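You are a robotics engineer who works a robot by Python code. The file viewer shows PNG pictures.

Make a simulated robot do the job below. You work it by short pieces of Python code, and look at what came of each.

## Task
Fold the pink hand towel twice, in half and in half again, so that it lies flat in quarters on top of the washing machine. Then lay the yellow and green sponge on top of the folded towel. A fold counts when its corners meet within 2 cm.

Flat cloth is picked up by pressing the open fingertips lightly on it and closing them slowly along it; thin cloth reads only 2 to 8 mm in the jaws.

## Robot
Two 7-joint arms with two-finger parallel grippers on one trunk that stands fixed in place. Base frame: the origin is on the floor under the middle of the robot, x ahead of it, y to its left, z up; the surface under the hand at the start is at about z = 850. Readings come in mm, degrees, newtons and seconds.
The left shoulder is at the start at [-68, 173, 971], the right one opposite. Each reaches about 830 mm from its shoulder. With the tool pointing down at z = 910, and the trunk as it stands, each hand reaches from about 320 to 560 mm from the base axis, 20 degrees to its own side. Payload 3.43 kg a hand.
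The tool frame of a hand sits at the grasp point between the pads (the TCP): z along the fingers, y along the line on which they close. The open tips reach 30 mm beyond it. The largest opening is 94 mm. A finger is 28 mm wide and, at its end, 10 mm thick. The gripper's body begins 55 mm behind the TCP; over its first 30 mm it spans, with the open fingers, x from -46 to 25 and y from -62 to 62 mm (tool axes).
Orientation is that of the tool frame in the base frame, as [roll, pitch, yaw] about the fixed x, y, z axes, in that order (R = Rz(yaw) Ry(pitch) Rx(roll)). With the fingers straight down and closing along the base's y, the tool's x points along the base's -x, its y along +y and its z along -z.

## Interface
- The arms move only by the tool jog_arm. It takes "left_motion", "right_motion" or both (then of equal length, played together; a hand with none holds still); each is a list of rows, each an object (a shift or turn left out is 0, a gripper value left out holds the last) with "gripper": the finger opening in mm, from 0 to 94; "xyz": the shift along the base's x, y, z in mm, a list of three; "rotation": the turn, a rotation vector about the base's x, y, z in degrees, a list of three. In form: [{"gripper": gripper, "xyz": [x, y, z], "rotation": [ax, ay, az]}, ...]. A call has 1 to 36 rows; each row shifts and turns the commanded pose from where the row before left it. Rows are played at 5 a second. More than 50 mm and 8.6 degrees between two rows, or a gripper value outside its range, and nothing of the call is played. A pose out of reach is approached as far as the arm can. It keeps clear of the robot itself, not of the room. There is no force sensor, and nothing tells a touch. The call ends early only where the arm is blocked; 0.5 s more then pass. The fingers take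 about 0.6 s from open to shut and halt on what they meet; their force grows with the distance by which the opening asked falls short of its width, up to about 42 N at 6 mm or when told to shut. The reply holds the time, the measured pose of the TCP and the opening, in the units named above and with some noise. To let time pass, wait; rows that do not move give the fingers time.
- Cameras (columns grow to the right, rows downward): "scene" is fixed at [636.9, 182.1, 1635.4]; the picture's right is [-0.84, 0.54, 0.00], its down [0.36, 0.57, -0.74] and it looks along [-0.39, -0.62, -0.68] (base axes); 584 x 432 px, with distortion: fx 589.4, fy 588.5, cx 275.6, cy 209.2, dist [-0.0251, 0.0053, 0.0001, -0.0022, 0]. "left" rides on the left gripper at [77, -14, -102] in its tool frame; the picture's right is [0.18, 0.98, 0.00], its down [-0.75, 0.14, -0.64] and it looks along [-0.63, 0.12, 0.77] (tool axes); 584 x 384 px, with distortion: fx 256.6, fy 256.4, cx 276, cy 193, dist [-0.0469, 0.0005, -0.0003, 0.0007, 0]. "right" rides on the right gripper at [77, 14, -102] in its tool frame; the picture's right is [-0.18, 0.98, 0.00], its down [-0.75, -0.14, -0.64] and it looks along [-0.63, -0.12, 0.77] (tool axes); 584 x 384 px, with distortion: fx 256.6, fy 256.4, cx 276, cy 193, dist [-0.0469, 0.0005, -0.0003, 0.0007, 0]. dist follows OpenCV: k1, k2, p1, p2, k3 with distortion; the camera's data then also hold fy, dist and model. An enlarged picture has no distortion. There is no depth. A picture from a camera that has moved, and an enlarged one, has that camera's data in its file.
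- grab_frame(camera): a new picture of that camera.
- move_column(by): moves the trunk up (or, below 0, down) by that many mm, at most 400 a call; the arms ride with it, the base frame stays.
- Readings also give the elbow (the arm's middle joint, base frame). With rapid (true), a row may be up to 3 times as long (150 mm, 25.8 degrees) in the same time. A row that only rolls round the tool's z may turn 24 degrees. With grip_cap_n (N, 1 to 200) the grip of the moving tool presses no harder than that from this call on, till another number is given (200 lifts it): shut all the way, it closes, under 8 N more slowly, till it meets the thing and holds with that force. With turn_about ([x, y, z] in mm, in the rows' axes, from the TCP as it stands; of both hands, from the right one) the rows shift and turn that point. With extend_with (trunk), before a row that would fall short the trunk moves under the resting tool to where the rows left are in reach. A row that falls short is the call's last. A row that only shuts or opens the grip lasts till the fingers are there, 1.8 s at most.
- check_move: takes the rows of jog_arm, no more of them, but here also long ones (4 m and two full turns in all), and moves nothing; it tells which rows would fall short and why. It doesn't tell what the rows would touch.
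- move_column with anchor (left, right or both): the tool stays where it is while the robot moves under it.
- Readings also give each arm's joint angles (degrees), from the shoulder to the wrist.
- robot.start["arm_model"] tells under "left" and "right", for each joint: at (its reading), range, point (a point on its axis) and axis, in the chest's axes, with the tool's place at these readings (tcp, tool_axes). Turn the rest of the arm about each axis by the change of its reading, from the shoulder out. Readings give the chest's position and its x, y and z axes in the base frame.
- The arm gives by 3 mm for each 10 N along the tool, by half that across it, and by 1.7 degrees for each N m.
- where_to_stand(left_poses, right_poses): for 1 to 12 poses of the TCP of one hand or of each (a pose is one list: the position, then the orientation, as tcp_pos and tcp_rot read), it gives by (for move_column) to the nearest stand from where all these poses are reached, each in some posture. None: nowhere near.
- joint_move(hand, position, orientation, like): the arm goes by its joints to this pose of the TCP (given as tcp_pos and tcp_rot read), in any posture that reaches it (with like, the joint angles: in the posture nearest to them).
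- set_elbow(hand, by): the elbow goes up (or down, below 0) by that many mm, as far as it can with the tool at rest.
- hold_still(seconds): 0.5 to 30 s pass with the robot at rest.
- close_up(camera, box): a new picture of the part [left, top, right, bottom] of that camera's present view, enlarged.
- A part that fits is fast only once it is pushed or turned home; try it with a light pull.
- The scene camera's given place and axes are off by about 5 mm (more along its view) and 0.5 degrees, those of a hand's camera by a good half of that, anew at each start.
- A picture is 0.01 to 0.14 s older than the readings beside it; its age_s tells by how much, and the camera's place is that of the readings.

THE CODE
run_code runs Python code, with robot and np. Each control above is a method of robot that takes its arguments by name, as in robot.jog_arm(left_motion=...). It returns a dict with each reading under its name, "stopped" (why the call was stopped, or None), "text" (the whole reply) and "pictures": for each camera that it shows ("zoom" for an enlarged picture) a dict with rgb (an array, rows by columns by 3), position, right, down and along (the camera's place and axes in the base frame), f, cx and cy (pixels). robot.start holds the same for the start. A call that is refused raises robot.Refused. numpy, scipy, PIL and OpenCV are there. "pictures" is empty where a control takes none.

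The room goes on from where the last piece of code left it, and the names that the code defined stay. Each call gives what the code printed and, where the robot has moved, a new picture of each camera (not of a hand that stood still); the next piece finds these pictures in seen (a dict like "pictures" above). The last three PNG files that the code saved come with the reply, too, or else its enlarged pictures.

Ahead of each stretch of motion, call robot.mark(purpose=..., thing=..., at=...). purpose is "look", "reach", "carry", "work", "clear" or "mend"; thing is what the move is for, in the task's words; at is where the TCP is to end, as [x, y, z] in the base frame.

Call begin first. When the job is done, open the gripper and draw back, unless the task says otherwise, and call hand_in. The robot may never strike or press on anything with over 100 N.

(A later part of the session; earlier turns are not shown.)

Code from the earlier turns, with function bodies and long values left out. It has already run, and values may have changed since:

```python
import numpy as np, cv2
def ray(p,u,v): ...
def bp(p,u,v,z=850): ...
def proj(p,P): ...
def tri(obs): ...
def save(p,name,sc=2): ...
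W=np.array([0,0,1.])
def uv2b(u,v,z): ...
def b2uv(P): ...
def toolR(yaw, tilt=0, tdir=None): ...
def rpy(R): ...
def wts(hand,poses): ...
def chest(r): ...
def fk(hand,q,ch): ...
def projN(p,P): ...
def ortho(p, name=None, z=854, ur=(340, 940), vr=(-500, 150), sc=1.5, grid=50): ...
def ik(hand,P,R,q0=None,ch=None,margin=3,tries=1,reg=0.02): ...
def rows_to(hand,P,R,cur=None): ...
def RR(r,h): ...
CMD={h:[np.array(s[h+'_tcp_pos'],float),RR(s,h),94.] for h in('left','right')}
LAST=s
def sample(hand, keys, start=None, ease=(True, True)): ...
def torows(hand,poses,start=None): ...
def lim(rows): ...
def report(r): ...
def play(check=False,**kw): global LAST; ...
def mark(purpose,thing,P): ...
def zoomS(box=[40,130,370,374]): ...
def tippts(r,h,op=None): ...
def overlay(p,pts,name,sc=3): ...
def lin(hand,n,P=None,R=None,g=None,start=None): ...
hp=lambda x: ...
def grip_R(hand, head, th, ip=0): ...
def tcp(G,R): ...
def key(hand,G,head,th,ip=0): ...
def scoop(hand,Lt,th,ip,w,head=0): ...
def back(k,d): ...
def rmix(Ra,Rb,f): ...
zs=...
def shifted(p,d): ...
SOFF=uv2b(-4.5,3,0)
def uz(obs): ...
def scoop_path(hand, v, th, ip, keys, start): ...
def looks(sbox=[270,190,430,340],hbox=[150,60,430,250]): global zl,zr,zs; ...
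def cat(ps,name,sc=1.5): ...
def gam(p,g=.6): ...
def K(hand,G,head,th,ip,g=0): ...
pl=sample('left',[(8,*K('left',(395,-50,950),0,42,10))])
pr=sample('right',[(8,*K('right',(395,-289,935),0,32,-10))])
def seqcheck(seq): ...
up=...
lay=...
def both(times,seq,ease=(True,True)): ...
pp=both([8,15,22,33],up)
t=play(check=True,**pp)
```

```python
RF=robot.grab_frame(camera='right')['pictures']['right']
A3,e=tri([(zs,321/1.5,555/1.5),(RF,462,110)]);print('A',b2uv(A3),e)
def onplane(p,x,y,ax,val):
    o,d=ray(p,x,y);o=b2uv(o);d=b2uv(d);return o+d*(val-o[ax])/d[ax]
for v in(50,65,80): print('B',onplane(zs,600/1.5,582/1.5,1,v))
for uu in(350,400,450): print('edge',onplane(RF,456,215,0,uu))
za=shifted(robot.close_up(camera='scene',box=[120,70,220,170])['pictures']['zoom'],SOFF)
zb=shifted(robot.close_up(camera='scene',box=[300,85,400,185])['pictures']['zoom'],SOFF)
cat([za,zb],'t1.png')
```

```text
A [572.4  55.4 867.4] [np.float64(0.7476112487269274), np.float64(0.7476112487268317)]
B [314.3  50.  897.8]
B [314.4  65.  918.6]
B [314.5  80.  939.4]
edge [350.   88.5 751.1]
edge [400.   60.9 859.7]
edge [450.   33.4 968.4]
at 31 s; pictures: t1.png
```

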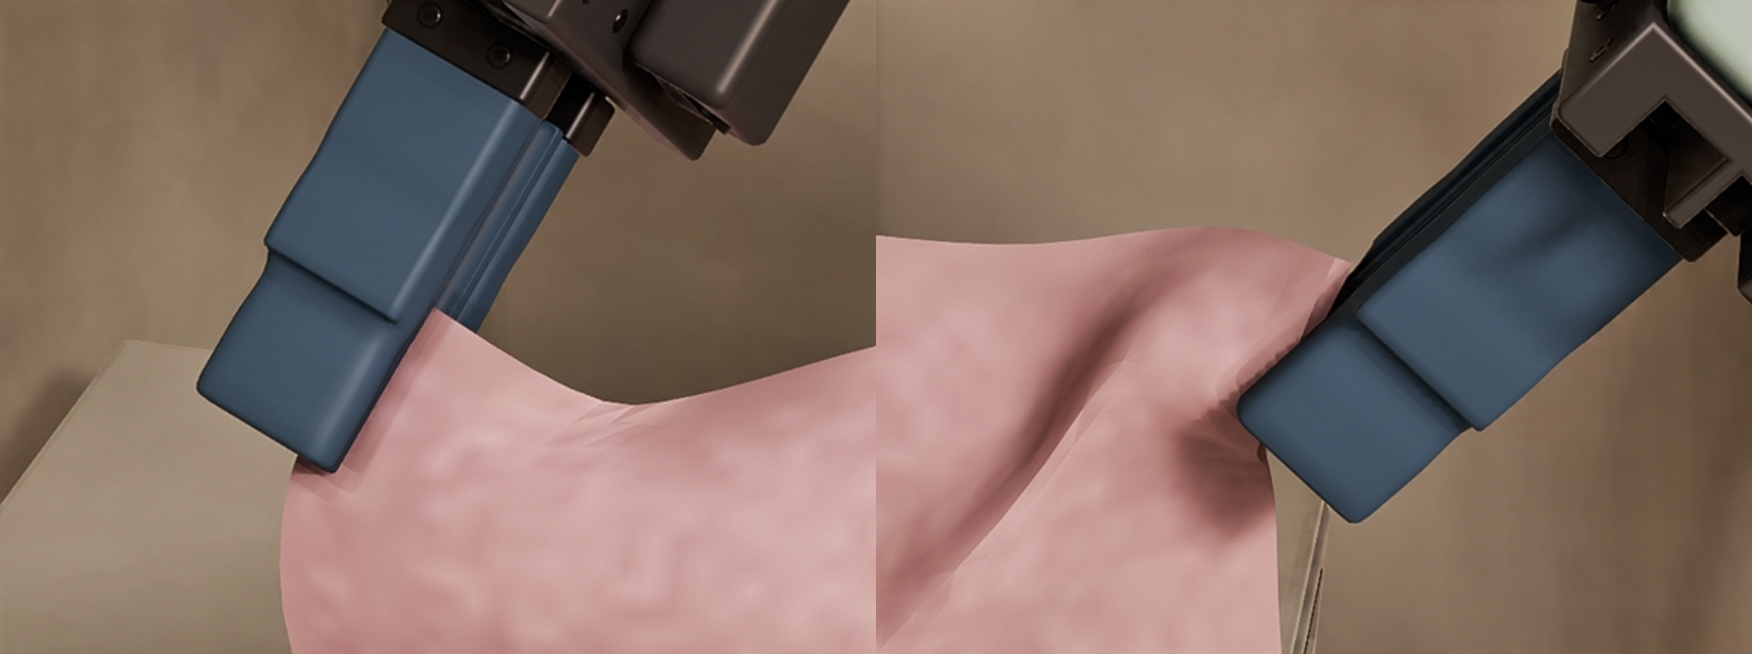

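```python
lay1=[(((358,62,1234),90,6,37),((598,59,1236),90,45,22)),
      (((358,38,1204),90,0,36),((598,35,1206),90,42,21)),
      (((358,-58,1112),90,-20,31),((598,-66,1115),90,27,14)),
      (((358,-148,1014),90,-40,25),((598,-162,1018),90,5,5))]
pp=both([5,9,16,25],lay1)
t=play(check=True,**pp)
if 'every' in t:
    mark('work','pink hand towel',pp['right'][-1][0])
    r=play(**pp);looks([100,100,440,380],[0,0,584,384]);ortho(zs,'t3.png',ur=(300,700),vr=(-250,130),sc=2)
```

```text
{'left_motion': (25, (np.float64(20.3), np.float64(3.3))), 'right_motion': (25, (np.float64(20.6), np.float64(3.5)))}
every row is in reach
{'left_motion': (25, (np.float64(20.3), np.float64(3.3))), 'right_motion': (25, (np.float64(20.6), np.float64(3.5)))}
left uvz [ 345.4 -132.7 1035.5] err [ 0.1 -2.2  0.7] rot err [ 0.2 -0.2  0.1] open 2.6 q [-45.6, 36.8, 27.1, 91.5, -10.7, 31.9, 32.8] elb [  13.9  153.2 1227.9]
right uvz [ 595.5 -164.5 1047.5] err [ 0.1  0.1 -0.3] rot err [ 0.1 -0.   0. ] open 7.1 q [51.8, 13.3, 19.8, 58.2, -11.3, 84.4, -172.6] elb [ 281.5 -212.3 1214. ]
t 36.8 stopped None chest [-96.8, -0.8, 977.7]
at 37 s; pictures: scene, right, left, t1.png, t2.png, t3.png
```

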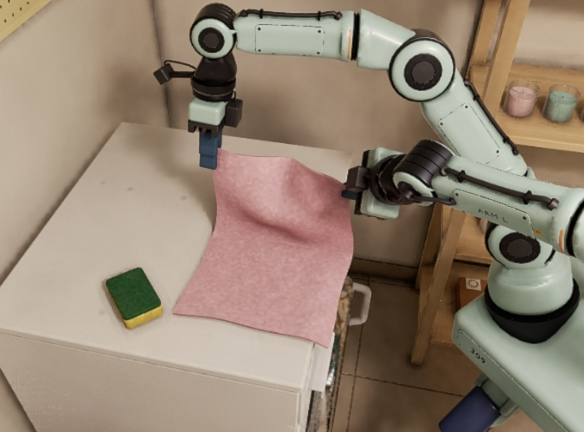

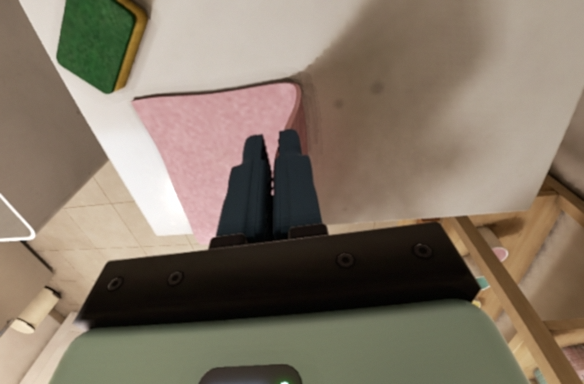

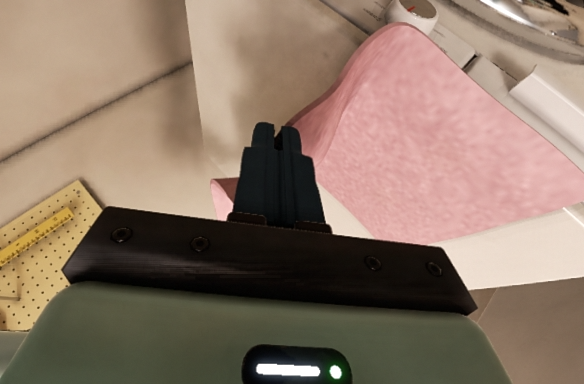

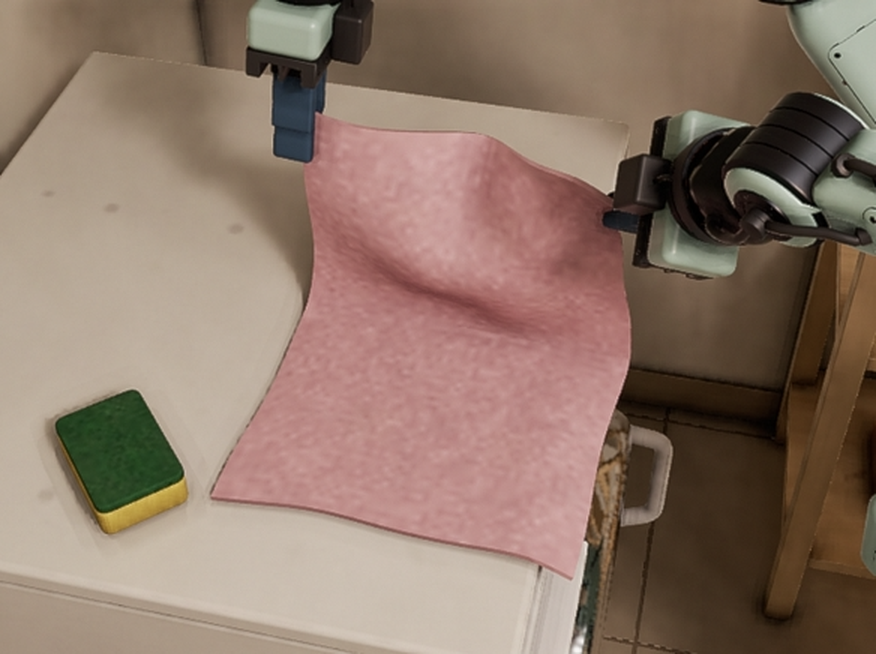

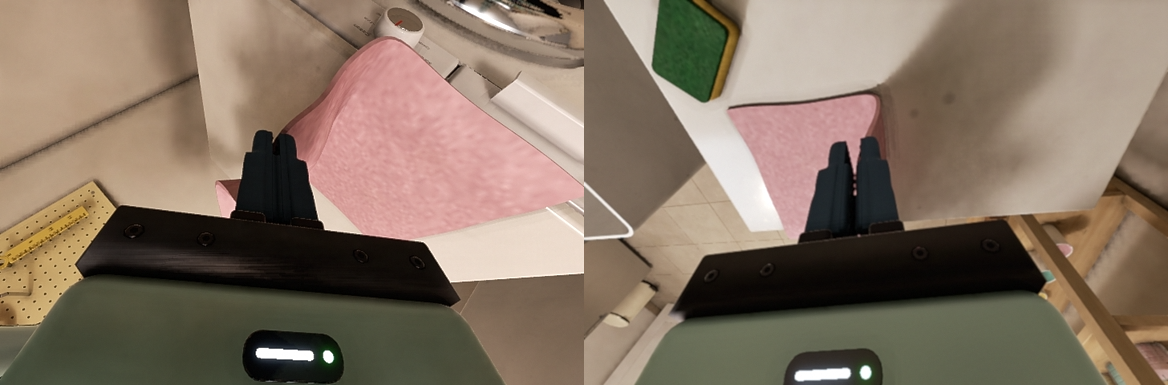

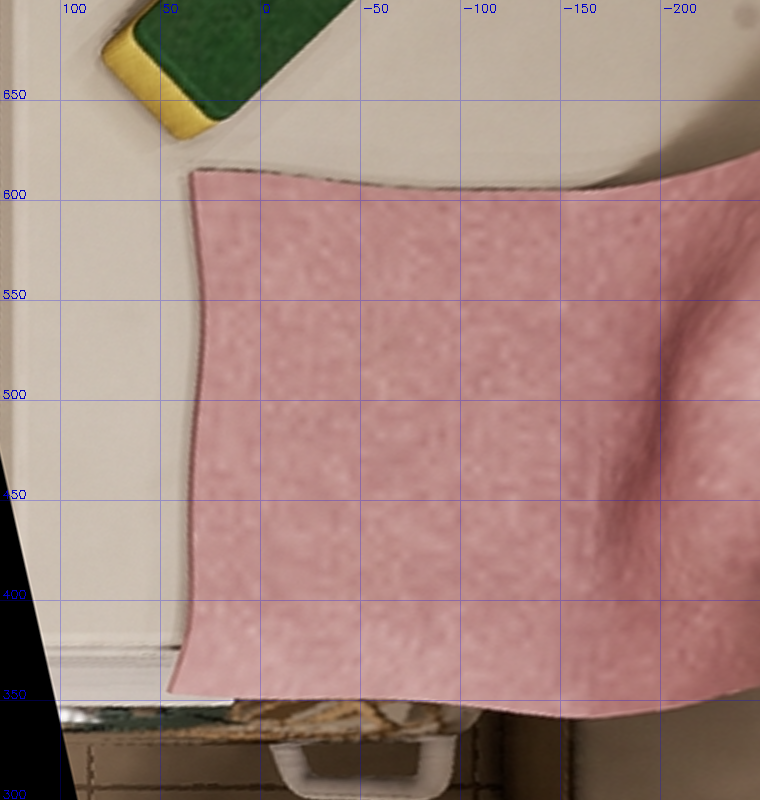

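```python
lay2=[(((353,-92,950),90,-40,19),((603,-100,952),90,-12,5)),
      (((348,-16,886),90,-38,13),((608,-22,886),90,-26,5))]
pp=both([7,15],lay2)
t=play(check=True,**pp)
if 'every' in t:
    mark('work','pink hand towel',pp['right'][-1][0])
    r=play(**pp);looks([130,170,400,370],[0,0,584,384]);ortho(zs,'t3.png',z=858,ur=(300,700),vr=(-250,130),sc=2)
```

```text
{'left_motion': (15, (np.float64(16.3), np.float64(1.1))), 'right_motion': (15, (np.float64(18.4), np.float64(3.2)))}
every row is in reach
{'left_motion': (15, (np.float64(16.3), np.float64(1.1))), 'right_motion': (15, (np.float64(18.4), np.float64(3.2)))}
left uvz [341.3  -0.1 907. ] err [ 0.1 -2.1 -2. ] rot err [-0.2 -0.3  0. ] open 2.6 q [-20.9, 45.2, 33.7, 93.4, -9.7, 40.9, 9.6] elb [  36.8  239.3 1165.1]
right uvz [606.4 -11.2 913.4] err [ 1.  -2.3  0.5] rot err [ 0.   0.2 -0.2] open 7.1 q [18.2, 37.9, 14.0, 53.9, -50.5, 90.4, -139.9] elb [ 347.5  -95.4 1132.7]
t 40.7 stopped None chest [-97.2, 0.3, 976.1]
at 41 s; pictures: scene, right, left, t1.png, t2.png, t3.png
```

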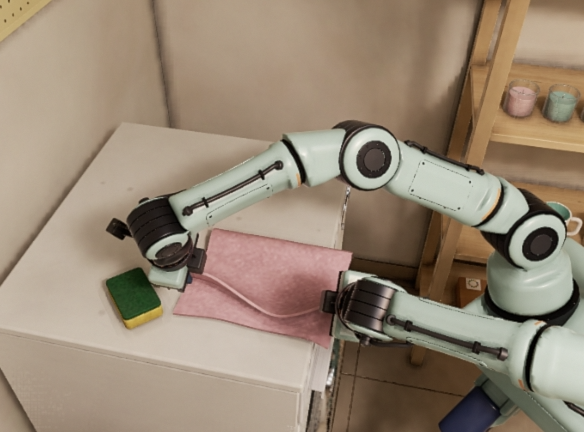

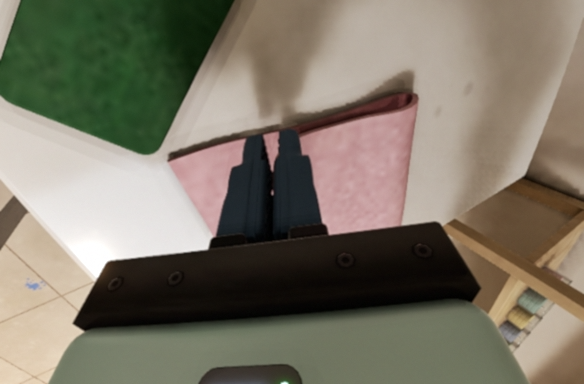

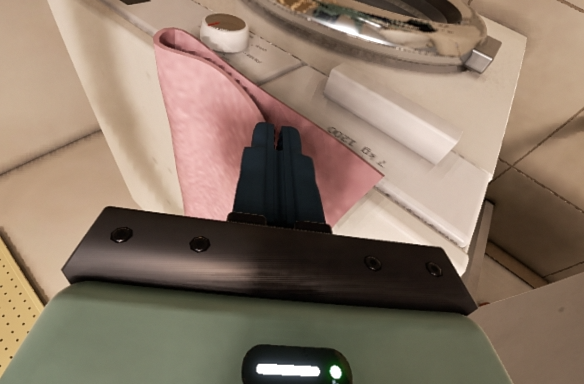

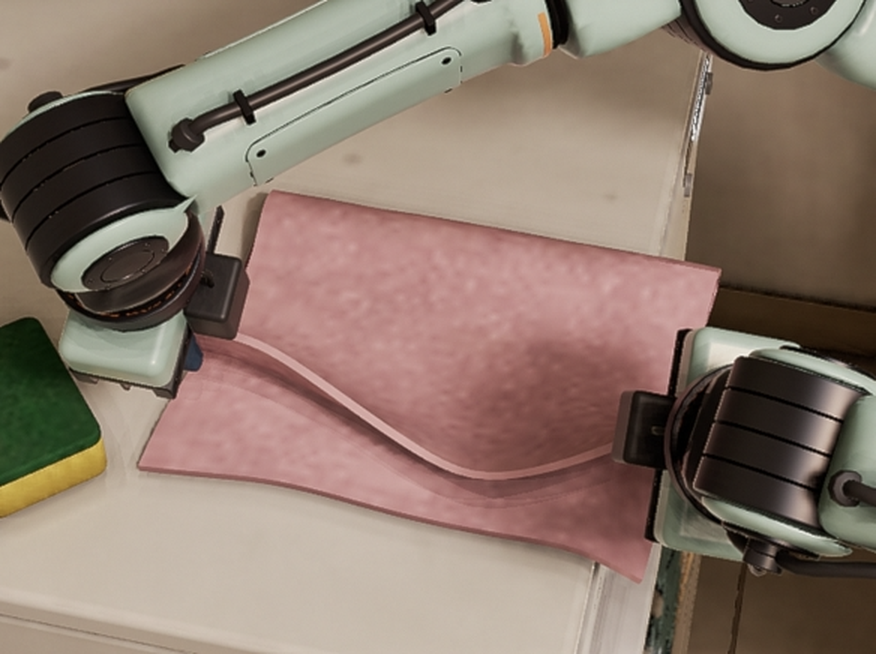

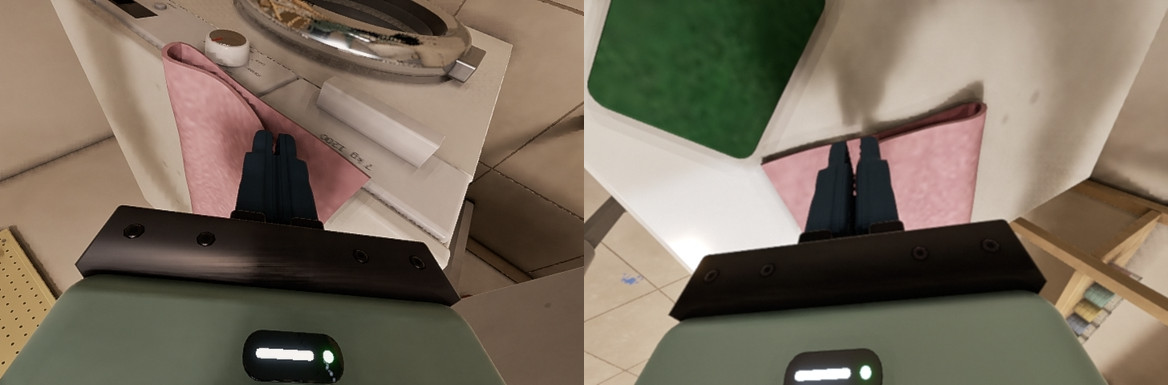

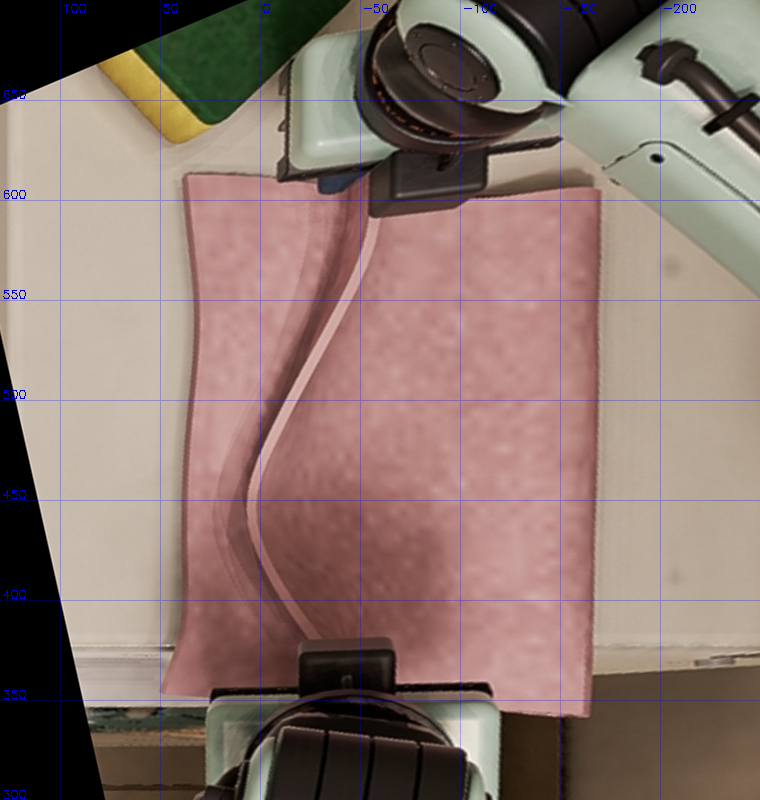

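```python
def KL(hand,Lt,head,th,ip,w):
    R=grip_R(hand,head,th,ip);y=R.apply([0,1,0]);y=y if y[2]>0 else -y
    return uv2b(*Lt)+y*w/2-R.apply([0,0,30]),R,w
pl=sample('left',[(4,*K('left',(346,-2,868),90,-42,11))])
pr=sample('right',[(4,*K('right',(610,-6,868),90,-30,5))])
pl2=sample('left',[(4,*KL('left',(346,18,868),90,-42,11,30)),(7,*KL('left',(345,40,880),90,-40,12,44)),(12,*KL('left',(335,60,930),86,-32,14,50))],start=pl[-1])
pr2=sample('right',[(4,*KL('right',(610,16,867),90,-30,5,30)),(7,*KL('right',(606,33,884),90,-26,7,44)),(12,*KL('right',(590,38,945),86,-14,8,50))],start=pr[-1])
t=play(check=True,left=pl+pl2,right=pr+pr2)
if 'every' in t:
    mark('work','pink hand towel',pr[-1][0]);r=play(left=pl,right=pr)
    mark('clear','pink hand towel',pr2[-1][0]);r=play(left=pl2,right=pr2)
    looks([130,170,400,370],[0,0,584,384]);ortho(zs,'t3.png',z=858,ur=(300,700),vr=(-250,130),sc=2)
```

```text
{'left_motion': (16, (np.float64(14.1), np.float64(2.3))), 'right_motion': (16, (np.float64(16.4), np.float64(3.3)))}
every row is in reach
{'left_motion': (4, (np.float64(8.5), np.float64(1.5))), 'right_motion': (4, (np.float64(9.0), np.float64(1.4)))}
left uvz [340.3  17.4 888.6] err [-0.  -0.3 -1.3] rot err [ 0.   0.2 -0.1] open 2.6 q [-15.5, 48.8, 36.1, 91.8, -7.5, 43.5, 4.1] elb [  40.3  256.8 1139.4]
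right uvz [607.    5.9 895.2] err [-0.4 -3.   1.3] rot err [ 0.1 -0.  -0.2] open 7.1 q [14.8, 43.9, 12.1, 48.1, -53.3, 93.5, -139.1] elb [ 354.1  -67.9 1107.1]
t 42.2 stopped None chest [-97.3, 0.3, 976.0]
{'left_motion': (12, (np.float64(14.1), np.float64(2.3))), 'right_motion': (12, (np.float64(16.4), np.float64(3.3)))}
left uvz [325.2  53.4 967.1] err [-2.2 -1.4 -0.8] rot err [ 0.2 -0.2  0.1] open 50.3 q [-18.8, 37.2, 35.0, 89.5, -10.9, 54.1, 6.4] elb [  -0.6  242.  1191.2]
right uvz [584.6  22.1 980.3] err [-0.   0.8  0.4] rot err [ 0.2  0.  -0.1] open 49.4 q [16.9, 29.2, 17.3, 56.4, -43.1, 89.2, -135.3] elb [ 324.3 -111.9 1175.3]
t 45.4 stopped None chest [-97.3, 0.3, 976.0]
at 45 s; pictures: scene, right, left, t1.png, t2.png, t3.png
```

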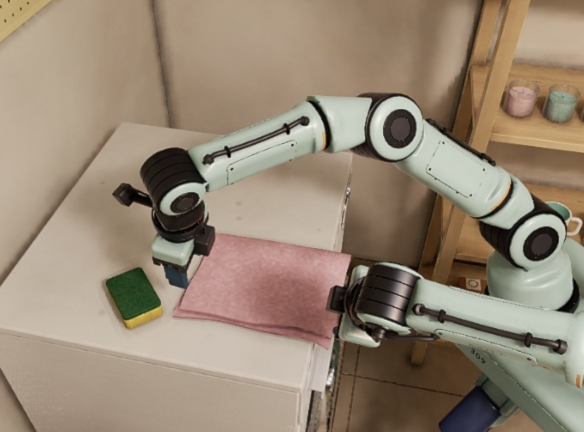

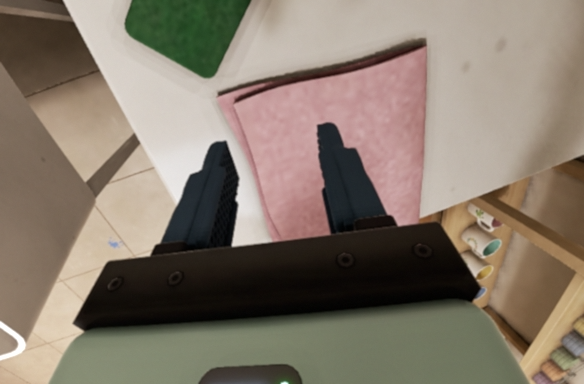

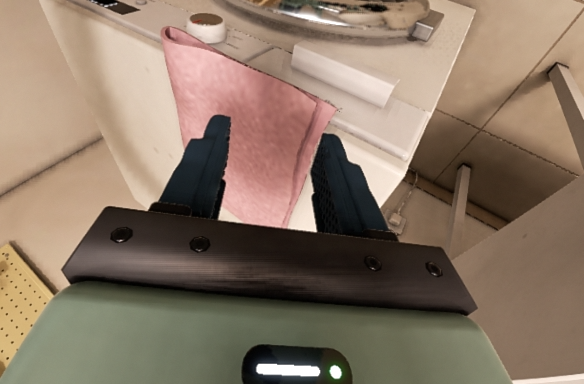

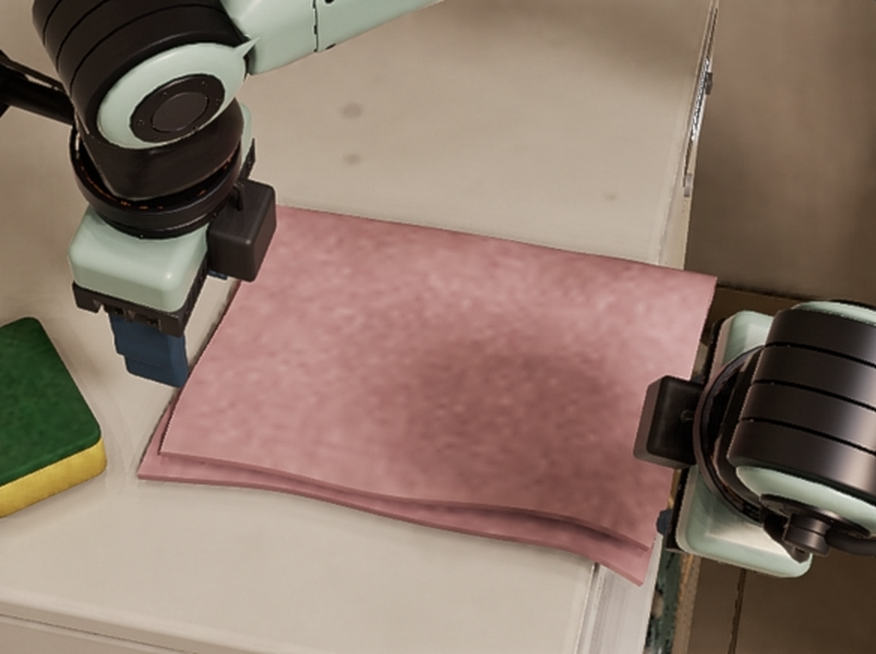

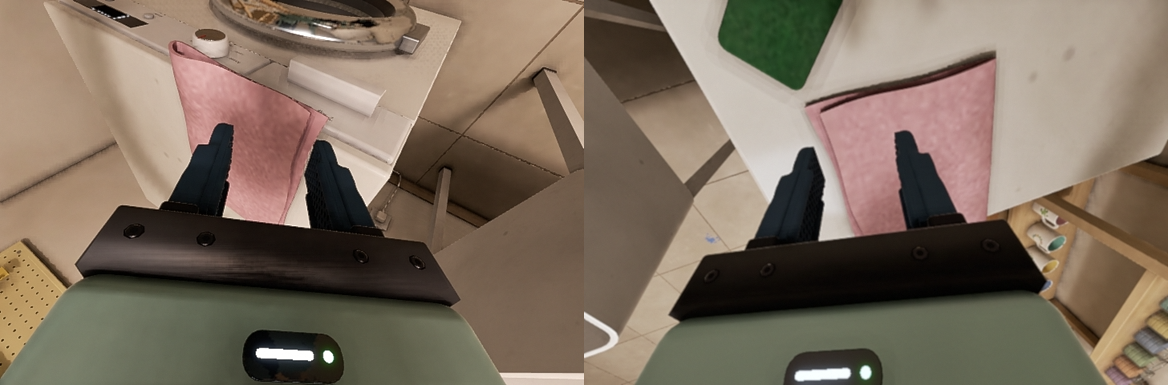

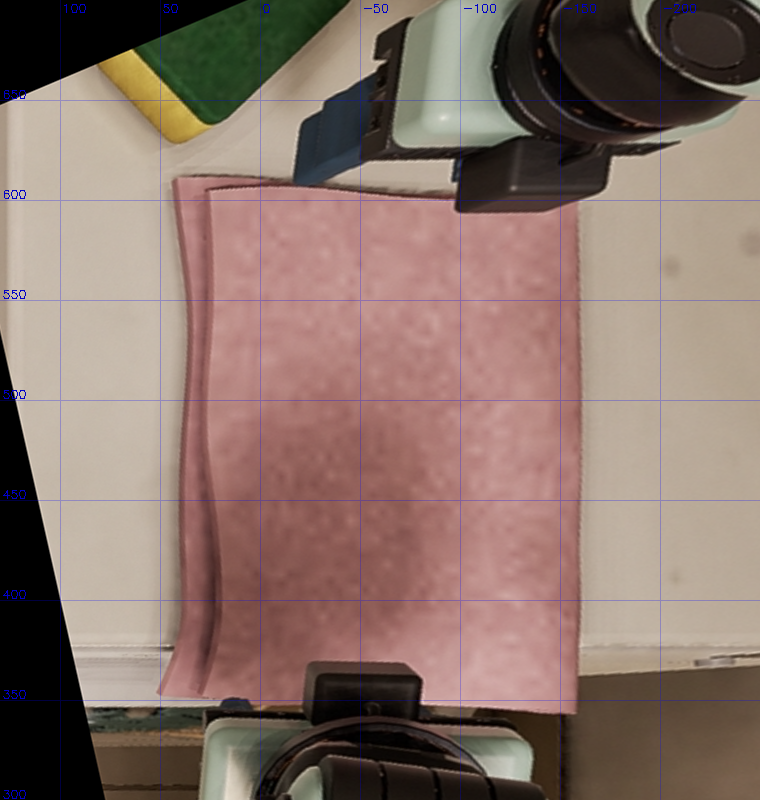

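```python
za=shifted(robot.close_up(camera='scene',box=[155,280,215,335])['pictures']['zoom'],SOFF)
zb=shifted(robot.close_up(camera='scene',box=[290,310,350,365])['pictures']['zoom'],SOFF)
zr=robot.close_up(camera='right',box=[200,60,300,135])['pictures']['zoom']
zl=robot.close_up(camera='left',box=[280,80,380,155])['pictures']['zoom']
cat([za,zb],'t1.png');cat([zr,zl],'t2.png')
zr2=robot.close_up(camera='right',box=[330,10,460,100])['pictures']['zoom']
zl2=robot.close_up(camera='left',box=[140,10,270,100])['pictures']['zoom']
cat([zr2,zl2],'t3.png')
```

```text
at 45 s; pictures: t1.png, t2.png, t3.png
```

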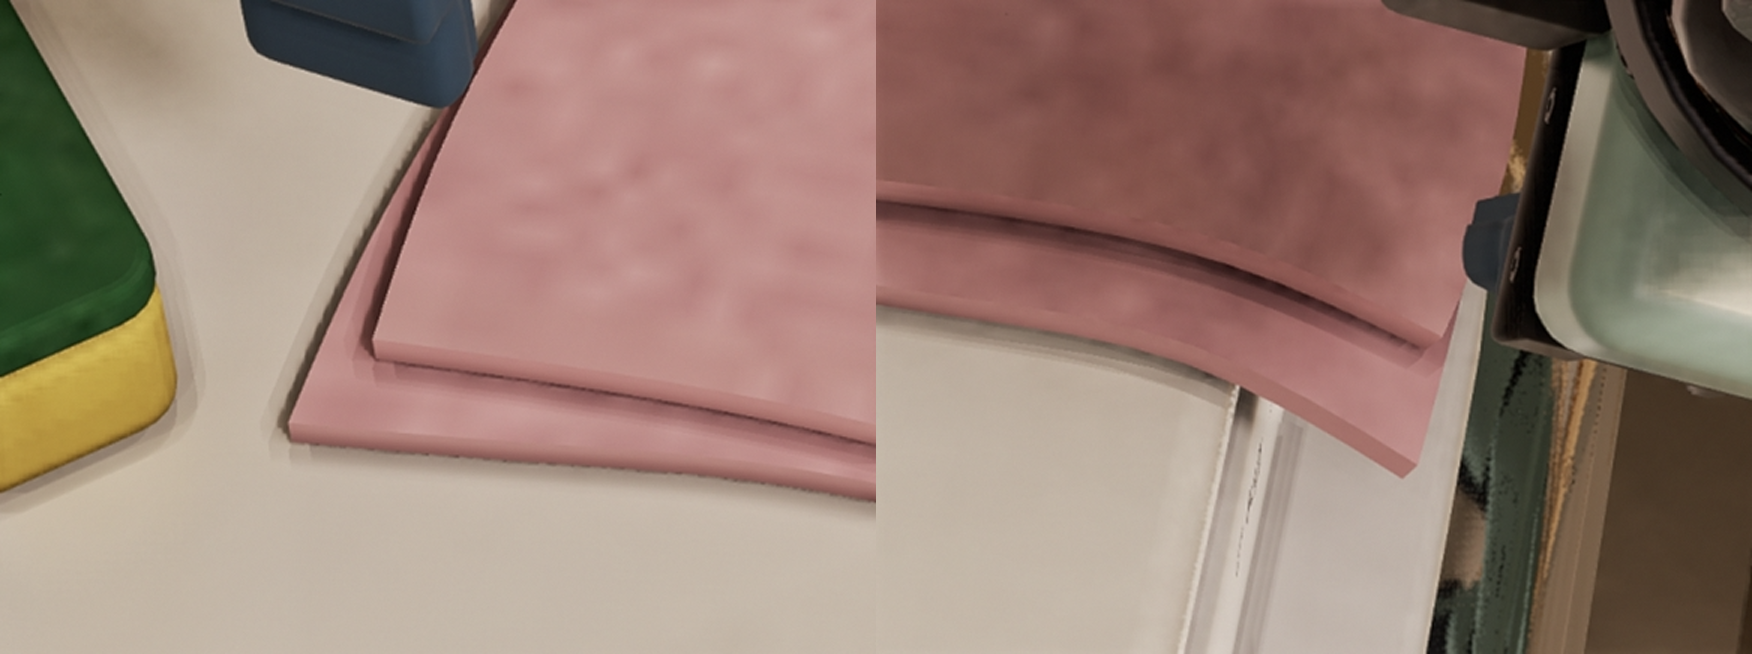

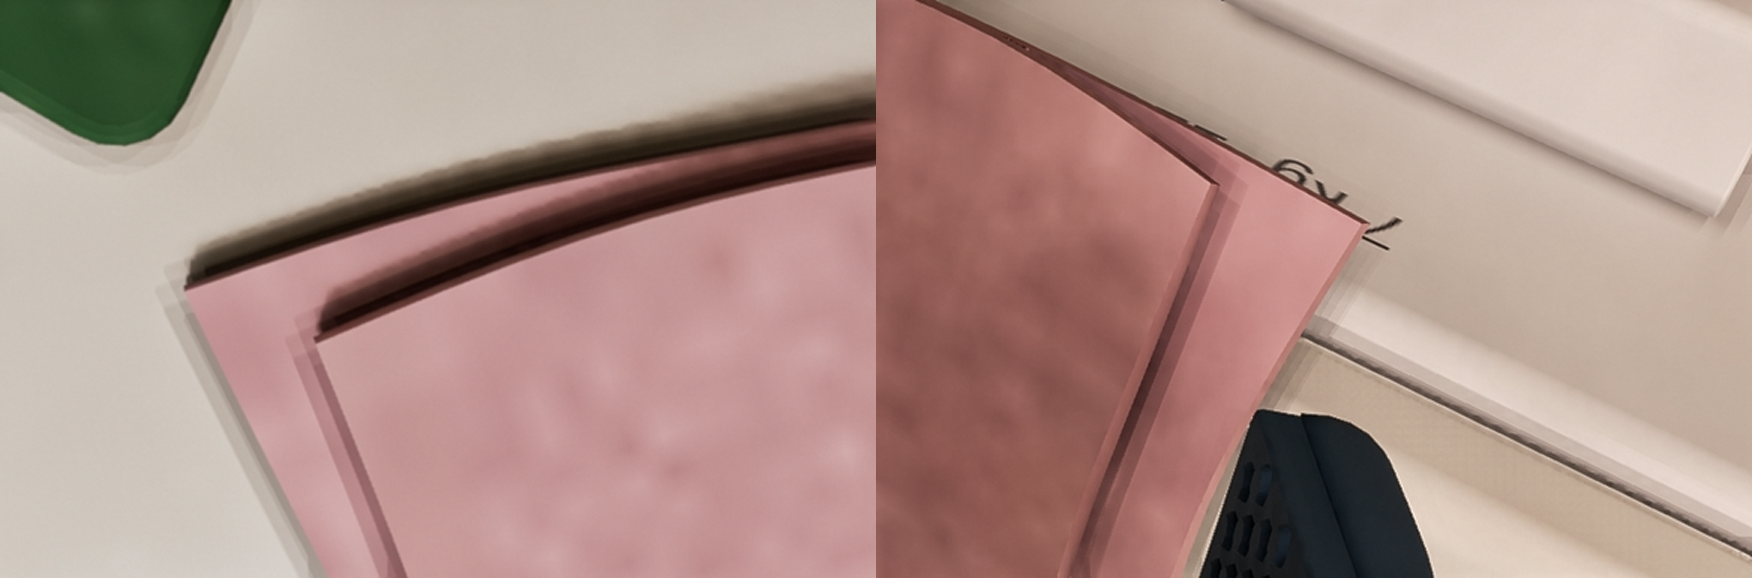

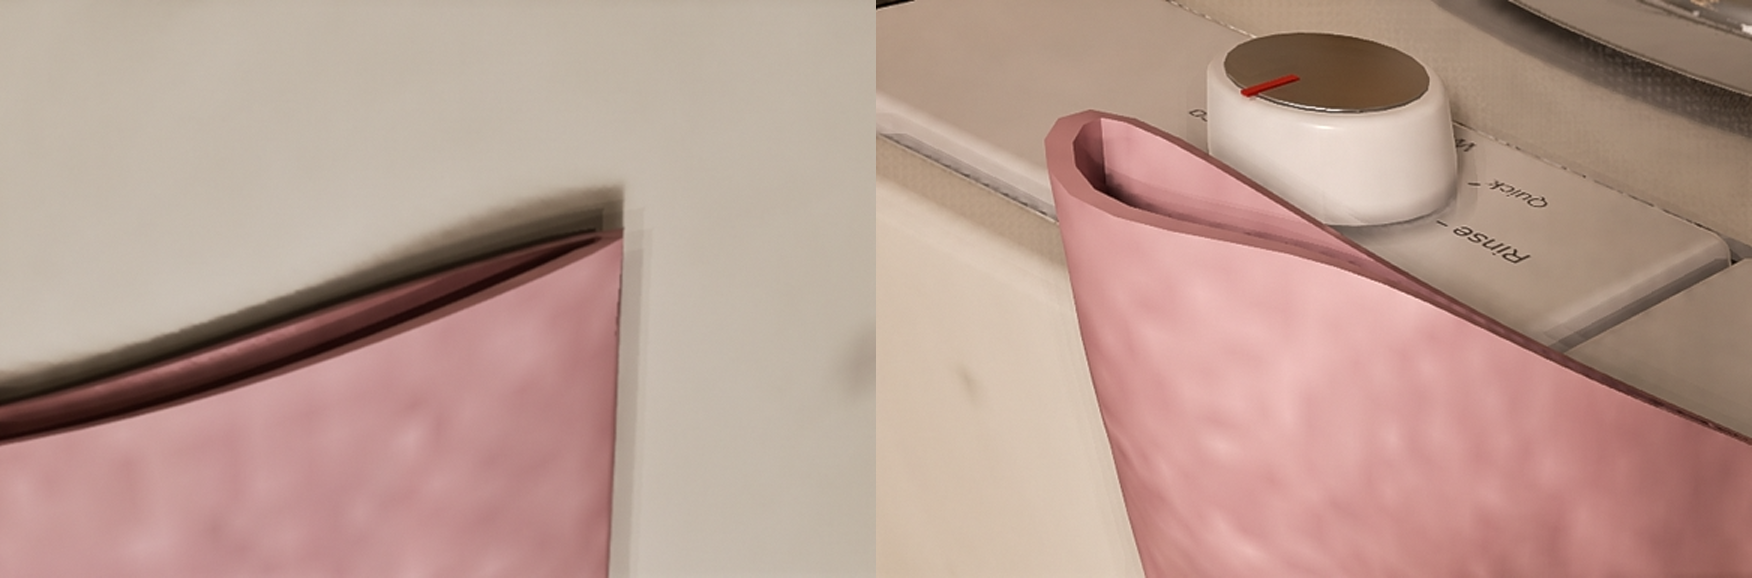

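```python
def T(name,*obs,sc=1.5):
    P,e=tri([(p,x/sc,y/sc) for p,x,y in obs]);print(name,b2uv(P),np.round(e,1));return b2uv(P)
A_=T('A low',(za,291,424),(zr,186,290));D_=T('D top',(za,375,342),(zr,316,343))
B_l=T('B low',(zb,1416-876,465),(zl,1361-876,223));C_=T('C top',(zb,1441-876,336),(zl,1212-876,184))
print(D_-A_,C_-B_l)
print('fold near',T('fn',(zs,716,278),(zl2,1047-876,150)))
for v in(-150,-155,-160):print(onplane(zl2,(1047-876)/1.5,150/1.5,1,v))
for uu in(345,350):print('loop',[onplane(zl2,(x-876)/1.5,y/1.5,0,uu) for x,y in((1047,150),(1090,110),(1170,137),(1090,210),(1200,237))])
print('knob',[onplane(zl2,(x-876)/1.5,y/1.5,0,354) for x,y in((1225,68),(1428,82),(1325,110),(1325,34))])
```

```text
A low [612.2  39.8 854.3] [0.4 0.4]
D top [603.5  27.7 859.8] [0.3 0.3]
B low [353.   37.  839.3] [0.3 0.3]
C top [352.6  20.3 845.8] [0.4 0.4]
[ -8.7 -12.1   5.5] [ -0.4 -16.7   6.5]
fn [ 342.1 -152.9  864.5] [2.2 2.2]
fold near [ 342.1 -152.9  864.5]
[ 339.1 -150.   868.9]
[ 341.4 -155.   865.3]
[ 343.7 -160.   861.7]
loop [array([ 345. , -162.8,  859.7]), array([ 345. , -171.7,  842.8]), array([ 345. , -154.9,  839.9]), array([ 345. , -141. ,  869.8]), array([ 345. , -123. ,  863.3])]
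loop [array([ 350. , -173.7,  851.8]), array([ 350. , -182.9,  834.2]), array([ 350. , -165.5,  831.1]), array([ 350. , -150.9,  862.4]), array([ 350. , -132.2,  855.6])]
knob [array([ 354. , -193. ,  791.7]), array([ 354. , -163.9,  762.9]), array([ 354. , -166. ,  791.1]), array([ 354. , -195. ,  760.8])]
at 45 s; pictures: none, as the robot has not moved
```

```python
Rp=grip_R('right',86,0,0)
p=sample('right',[(5,uv2b(535,4,915),Rp,6),(8,uv2b(528,2,888.5),Rp,0),(9,uv2b(528,2,888.5),Rp,0),(14,uv2b(532,17,888.5),Rp,0)])
t=play(check=True,right=p)
def corners_look():
    global za,zb,zs,zl,zr
    zs=shifted(robot.close_up(camera='scene',box=[130,170,400,370])['pictures']['zoom'],SOFF)
    zr=robot.close_up(camera='right',box=[0,0,584,384])['pictures']['zoom']
    zl=robot.close_up(camera='left',box=[280,80,380,155])['pictures']['zoom']
    ortho(zs,'t3.png',z=858,ur=(300,700),vr=(-250,130),sc=2);cat([zr,zl],'t2.png');save(zs,'t1.png',1.5)
if 'every' in t:
    mark('work','pink hand towel',p[-1][0]);r=play(right=p);corners_look()
```

```text
{'right_motion': (14, (np.float64(22.2), np.float64(4.8)))}
every row is in reach
{'right_motion': (14, (np.float64(22.2), np.float64(4.8)))}
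left uvz [325.1  53.1 967.1] err [-2.3 -1.6 -0.8] rot err [ 0.2 -0.2  0.1] open 50.3 q [-18.7, 37.2, 35.0, 89.5, -10.9, 54.1, 6.4] elb [  -0.6  242.  1191.2]
right uvz [531.1  16.5 889.3] err [-0.9 -0.5  0.8] rot err [-0.1 -0.1  0.1] open 0.0 q [29.5, 21.5, 20.2, 84.0, -27.8, 64.4, -134.4] elb [ 311.4 -158.8 1192.5]
t 48.6 stopped None chest [-97.5, 0.3, 976.0]
at 49 s; pictures: scene, right, t3.png, t2.png, t1.png
```

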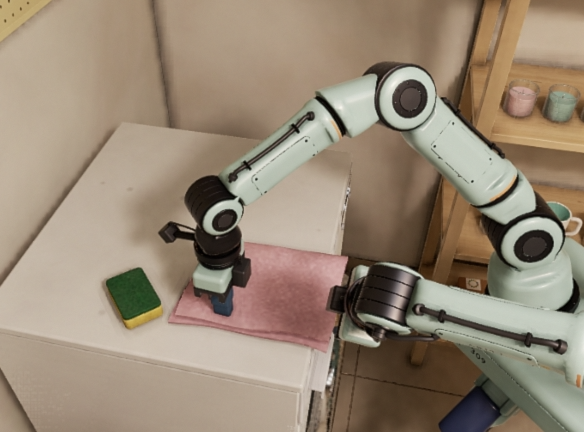

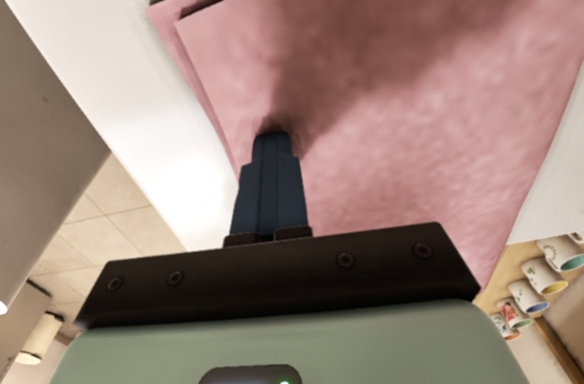

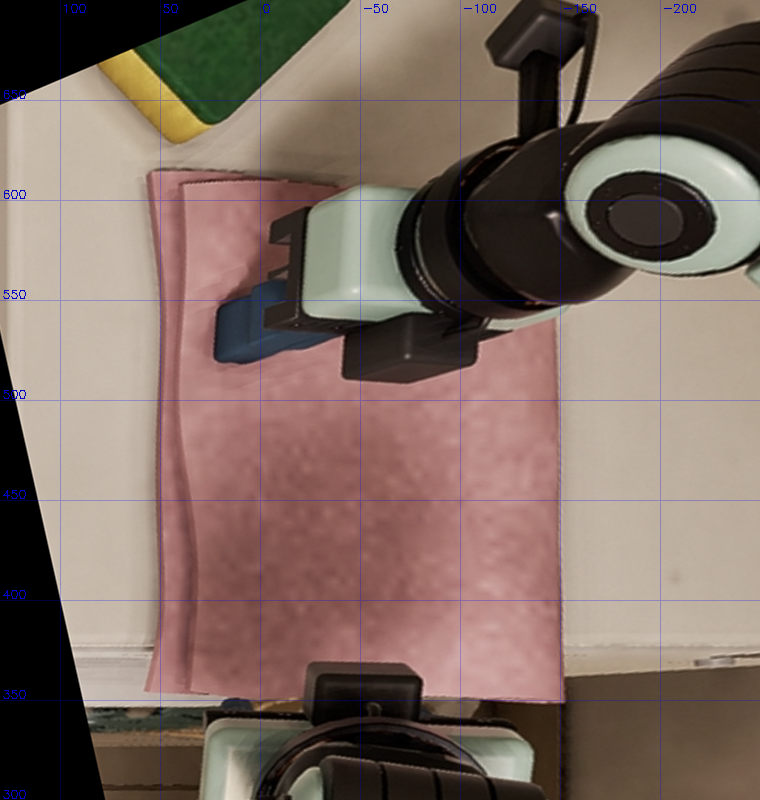

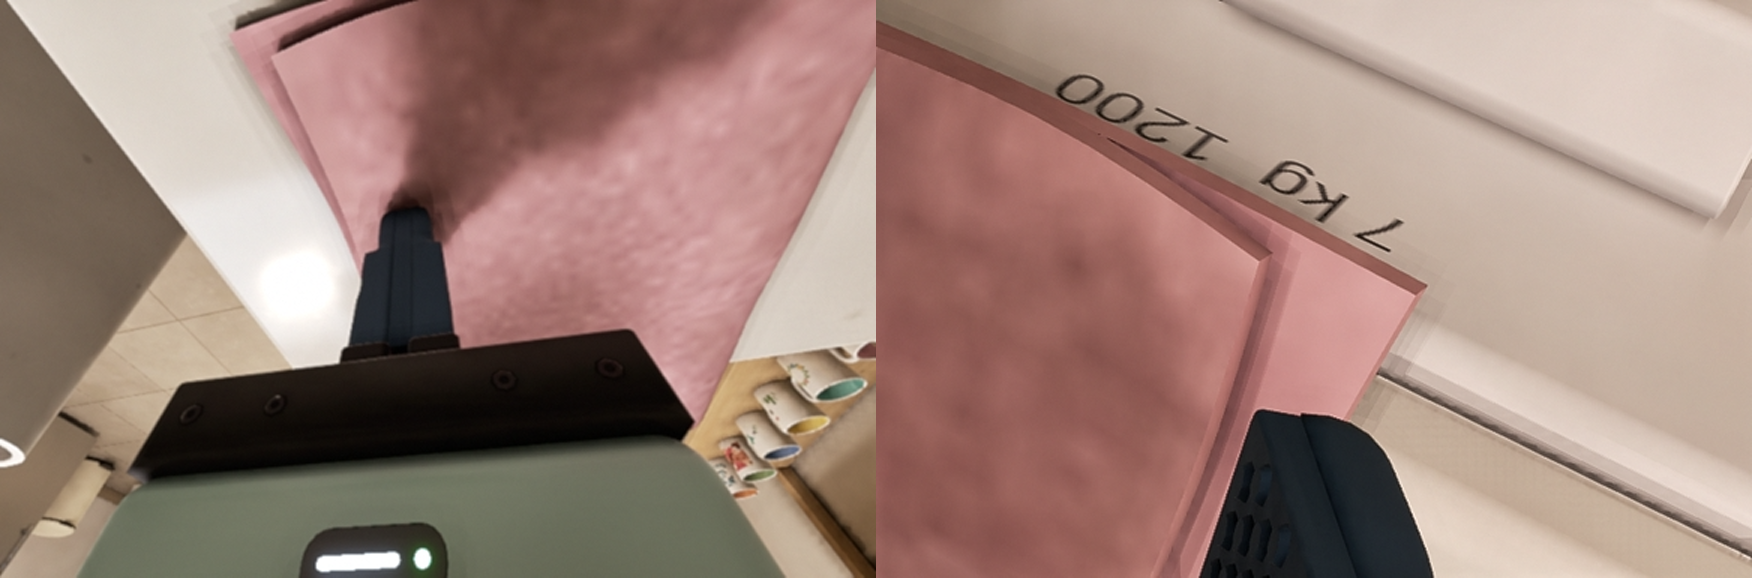

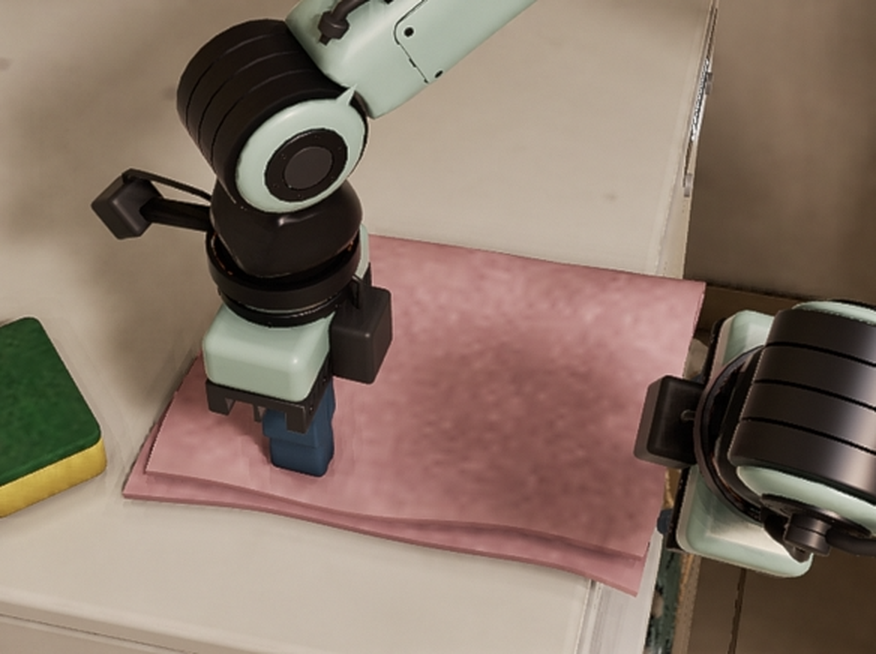

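```python
za=shifted(robot.close_up(camera='scene',box=[150,285,210,340])['pictures']['zoom'],SOFF)
RF=robot.grab_frame(camera='right')['pictures']['right']
print('A',b2uv(bp(RF,148,5,854.5)),'D',b2uv(bp(RF,174,23,860)))
ortho(RF,'t1.png',z=854.5,ur=(480,640),vr=(-40,90),sc=5,grid=10)
ortho(za,'t2.png',z=854.5,ur=(480,640),vr=(-40,90),sc=5,grid=10)
def fence(u,v,w,zf=851,zm=858,head=90):
    return list(KL('right',(u,v,zf),head,-np.degrees(np.arcsin((zm-zf)/w)),0,w))
def up_(k,d): return (k[0]+W*d,k[1],k[2])
k0=fence(598,56,48)
pr=sample('right',[(2,CMD['right'][0]+W*14,None,6),(8,*up_(k0,14)),(12,*k0)])
kst=K('left',(300,125,950),20,30,14,60)
pl=sample('left',[(12,*kst)])
t=play(check=True,left=pl,right=pr)
```

```text
A [616.8  52.5 854.5] D [607.3  42.6 860. ]
{'left_motion': (12, (np.float64(10.5), np.float64(10.9))), 'right_motion': (12, (np.float64(16.6), np.float64(2.2)))}
every row is in reach
at 49 s; pictures: scene, t1.png, t2.png
```

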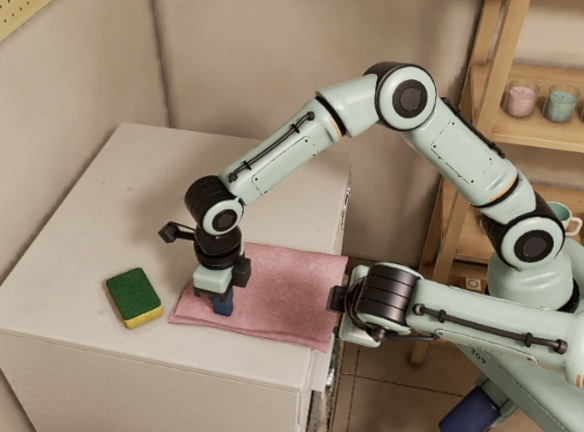

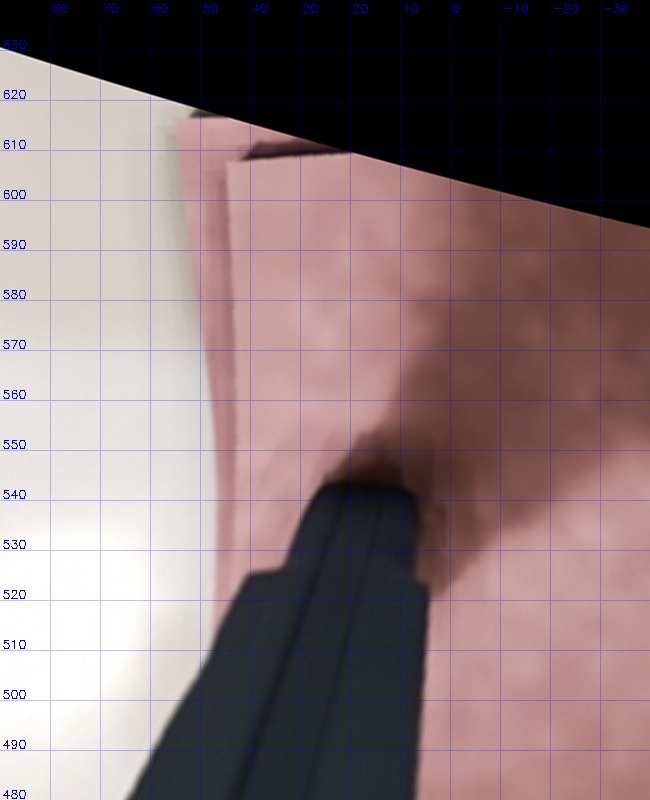

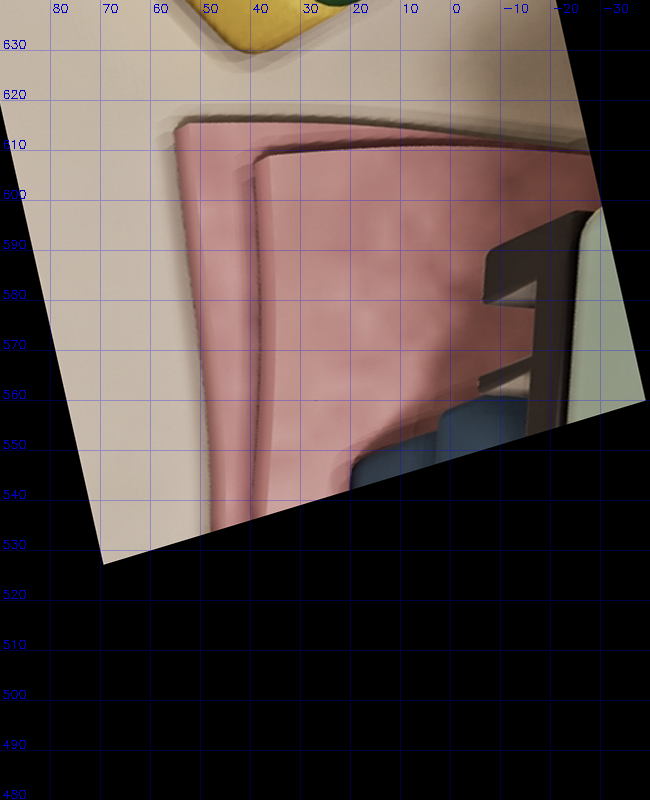

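```python
k0=fence(598,58,50)
pr=sample('right',[(3,CMD['right'][0]+W*16,None,8),(11,*up_(k0,14)),(16,*k0)])
pl=sample('left',[(16,*kst)])
t=play(check=True,left=pl,right=pr)
if 'every' in t:
    mark('mend','pink hand towel',pr[-1][0]);r=play(left=pl,right=pr)
    zr=robot.close_up(camera='right',box=[150,60,430,250])['pictures']['zoom']
    za=shifted(robot.close_up(camera='scene',box=[140,270,220,345])['pictures']['zoom'],SOFF)
    cat([gam(zr,.8),za],'t1.png')
```

```text
{'left_motion': (16, (np.float64(7.9), np.float64(8.2))), 'right_motion': (16, (np.float64(12.7), np.float64(1.6)))}
every row is in reach
{'left_motion': (16, (np.float64(7.9), np.float64(8.2))), 'right_motion': (16, (np.float64(12.7), np.float64(1.6)))}
left uvz [284.9 125.4 973.8] err [ 1.1 -1.5 -1.4] rot err [-0.1 -0.1  0. ] open 59.1 q [-14.2, 17.7, 36.8, 115.5, -49.8, 33.8, -40.3] elb [ -93.6  229.2 1249.5]
right uvz [598.8  36.5 884.2] err [ 0.8 -1.  -0. ] rot err [ 0.2  0.1 -0. ] open 50.0 q [21.8, 38.9, 17.5, 53.1, -35.9, 82.3, -141.1] elb [ 354.6 -104.  1121.4]
t 52.3 stopped None chest [-97.4, 0.4, 976.1]
at 52 s; pictures: scene, right, left, t1.png
```

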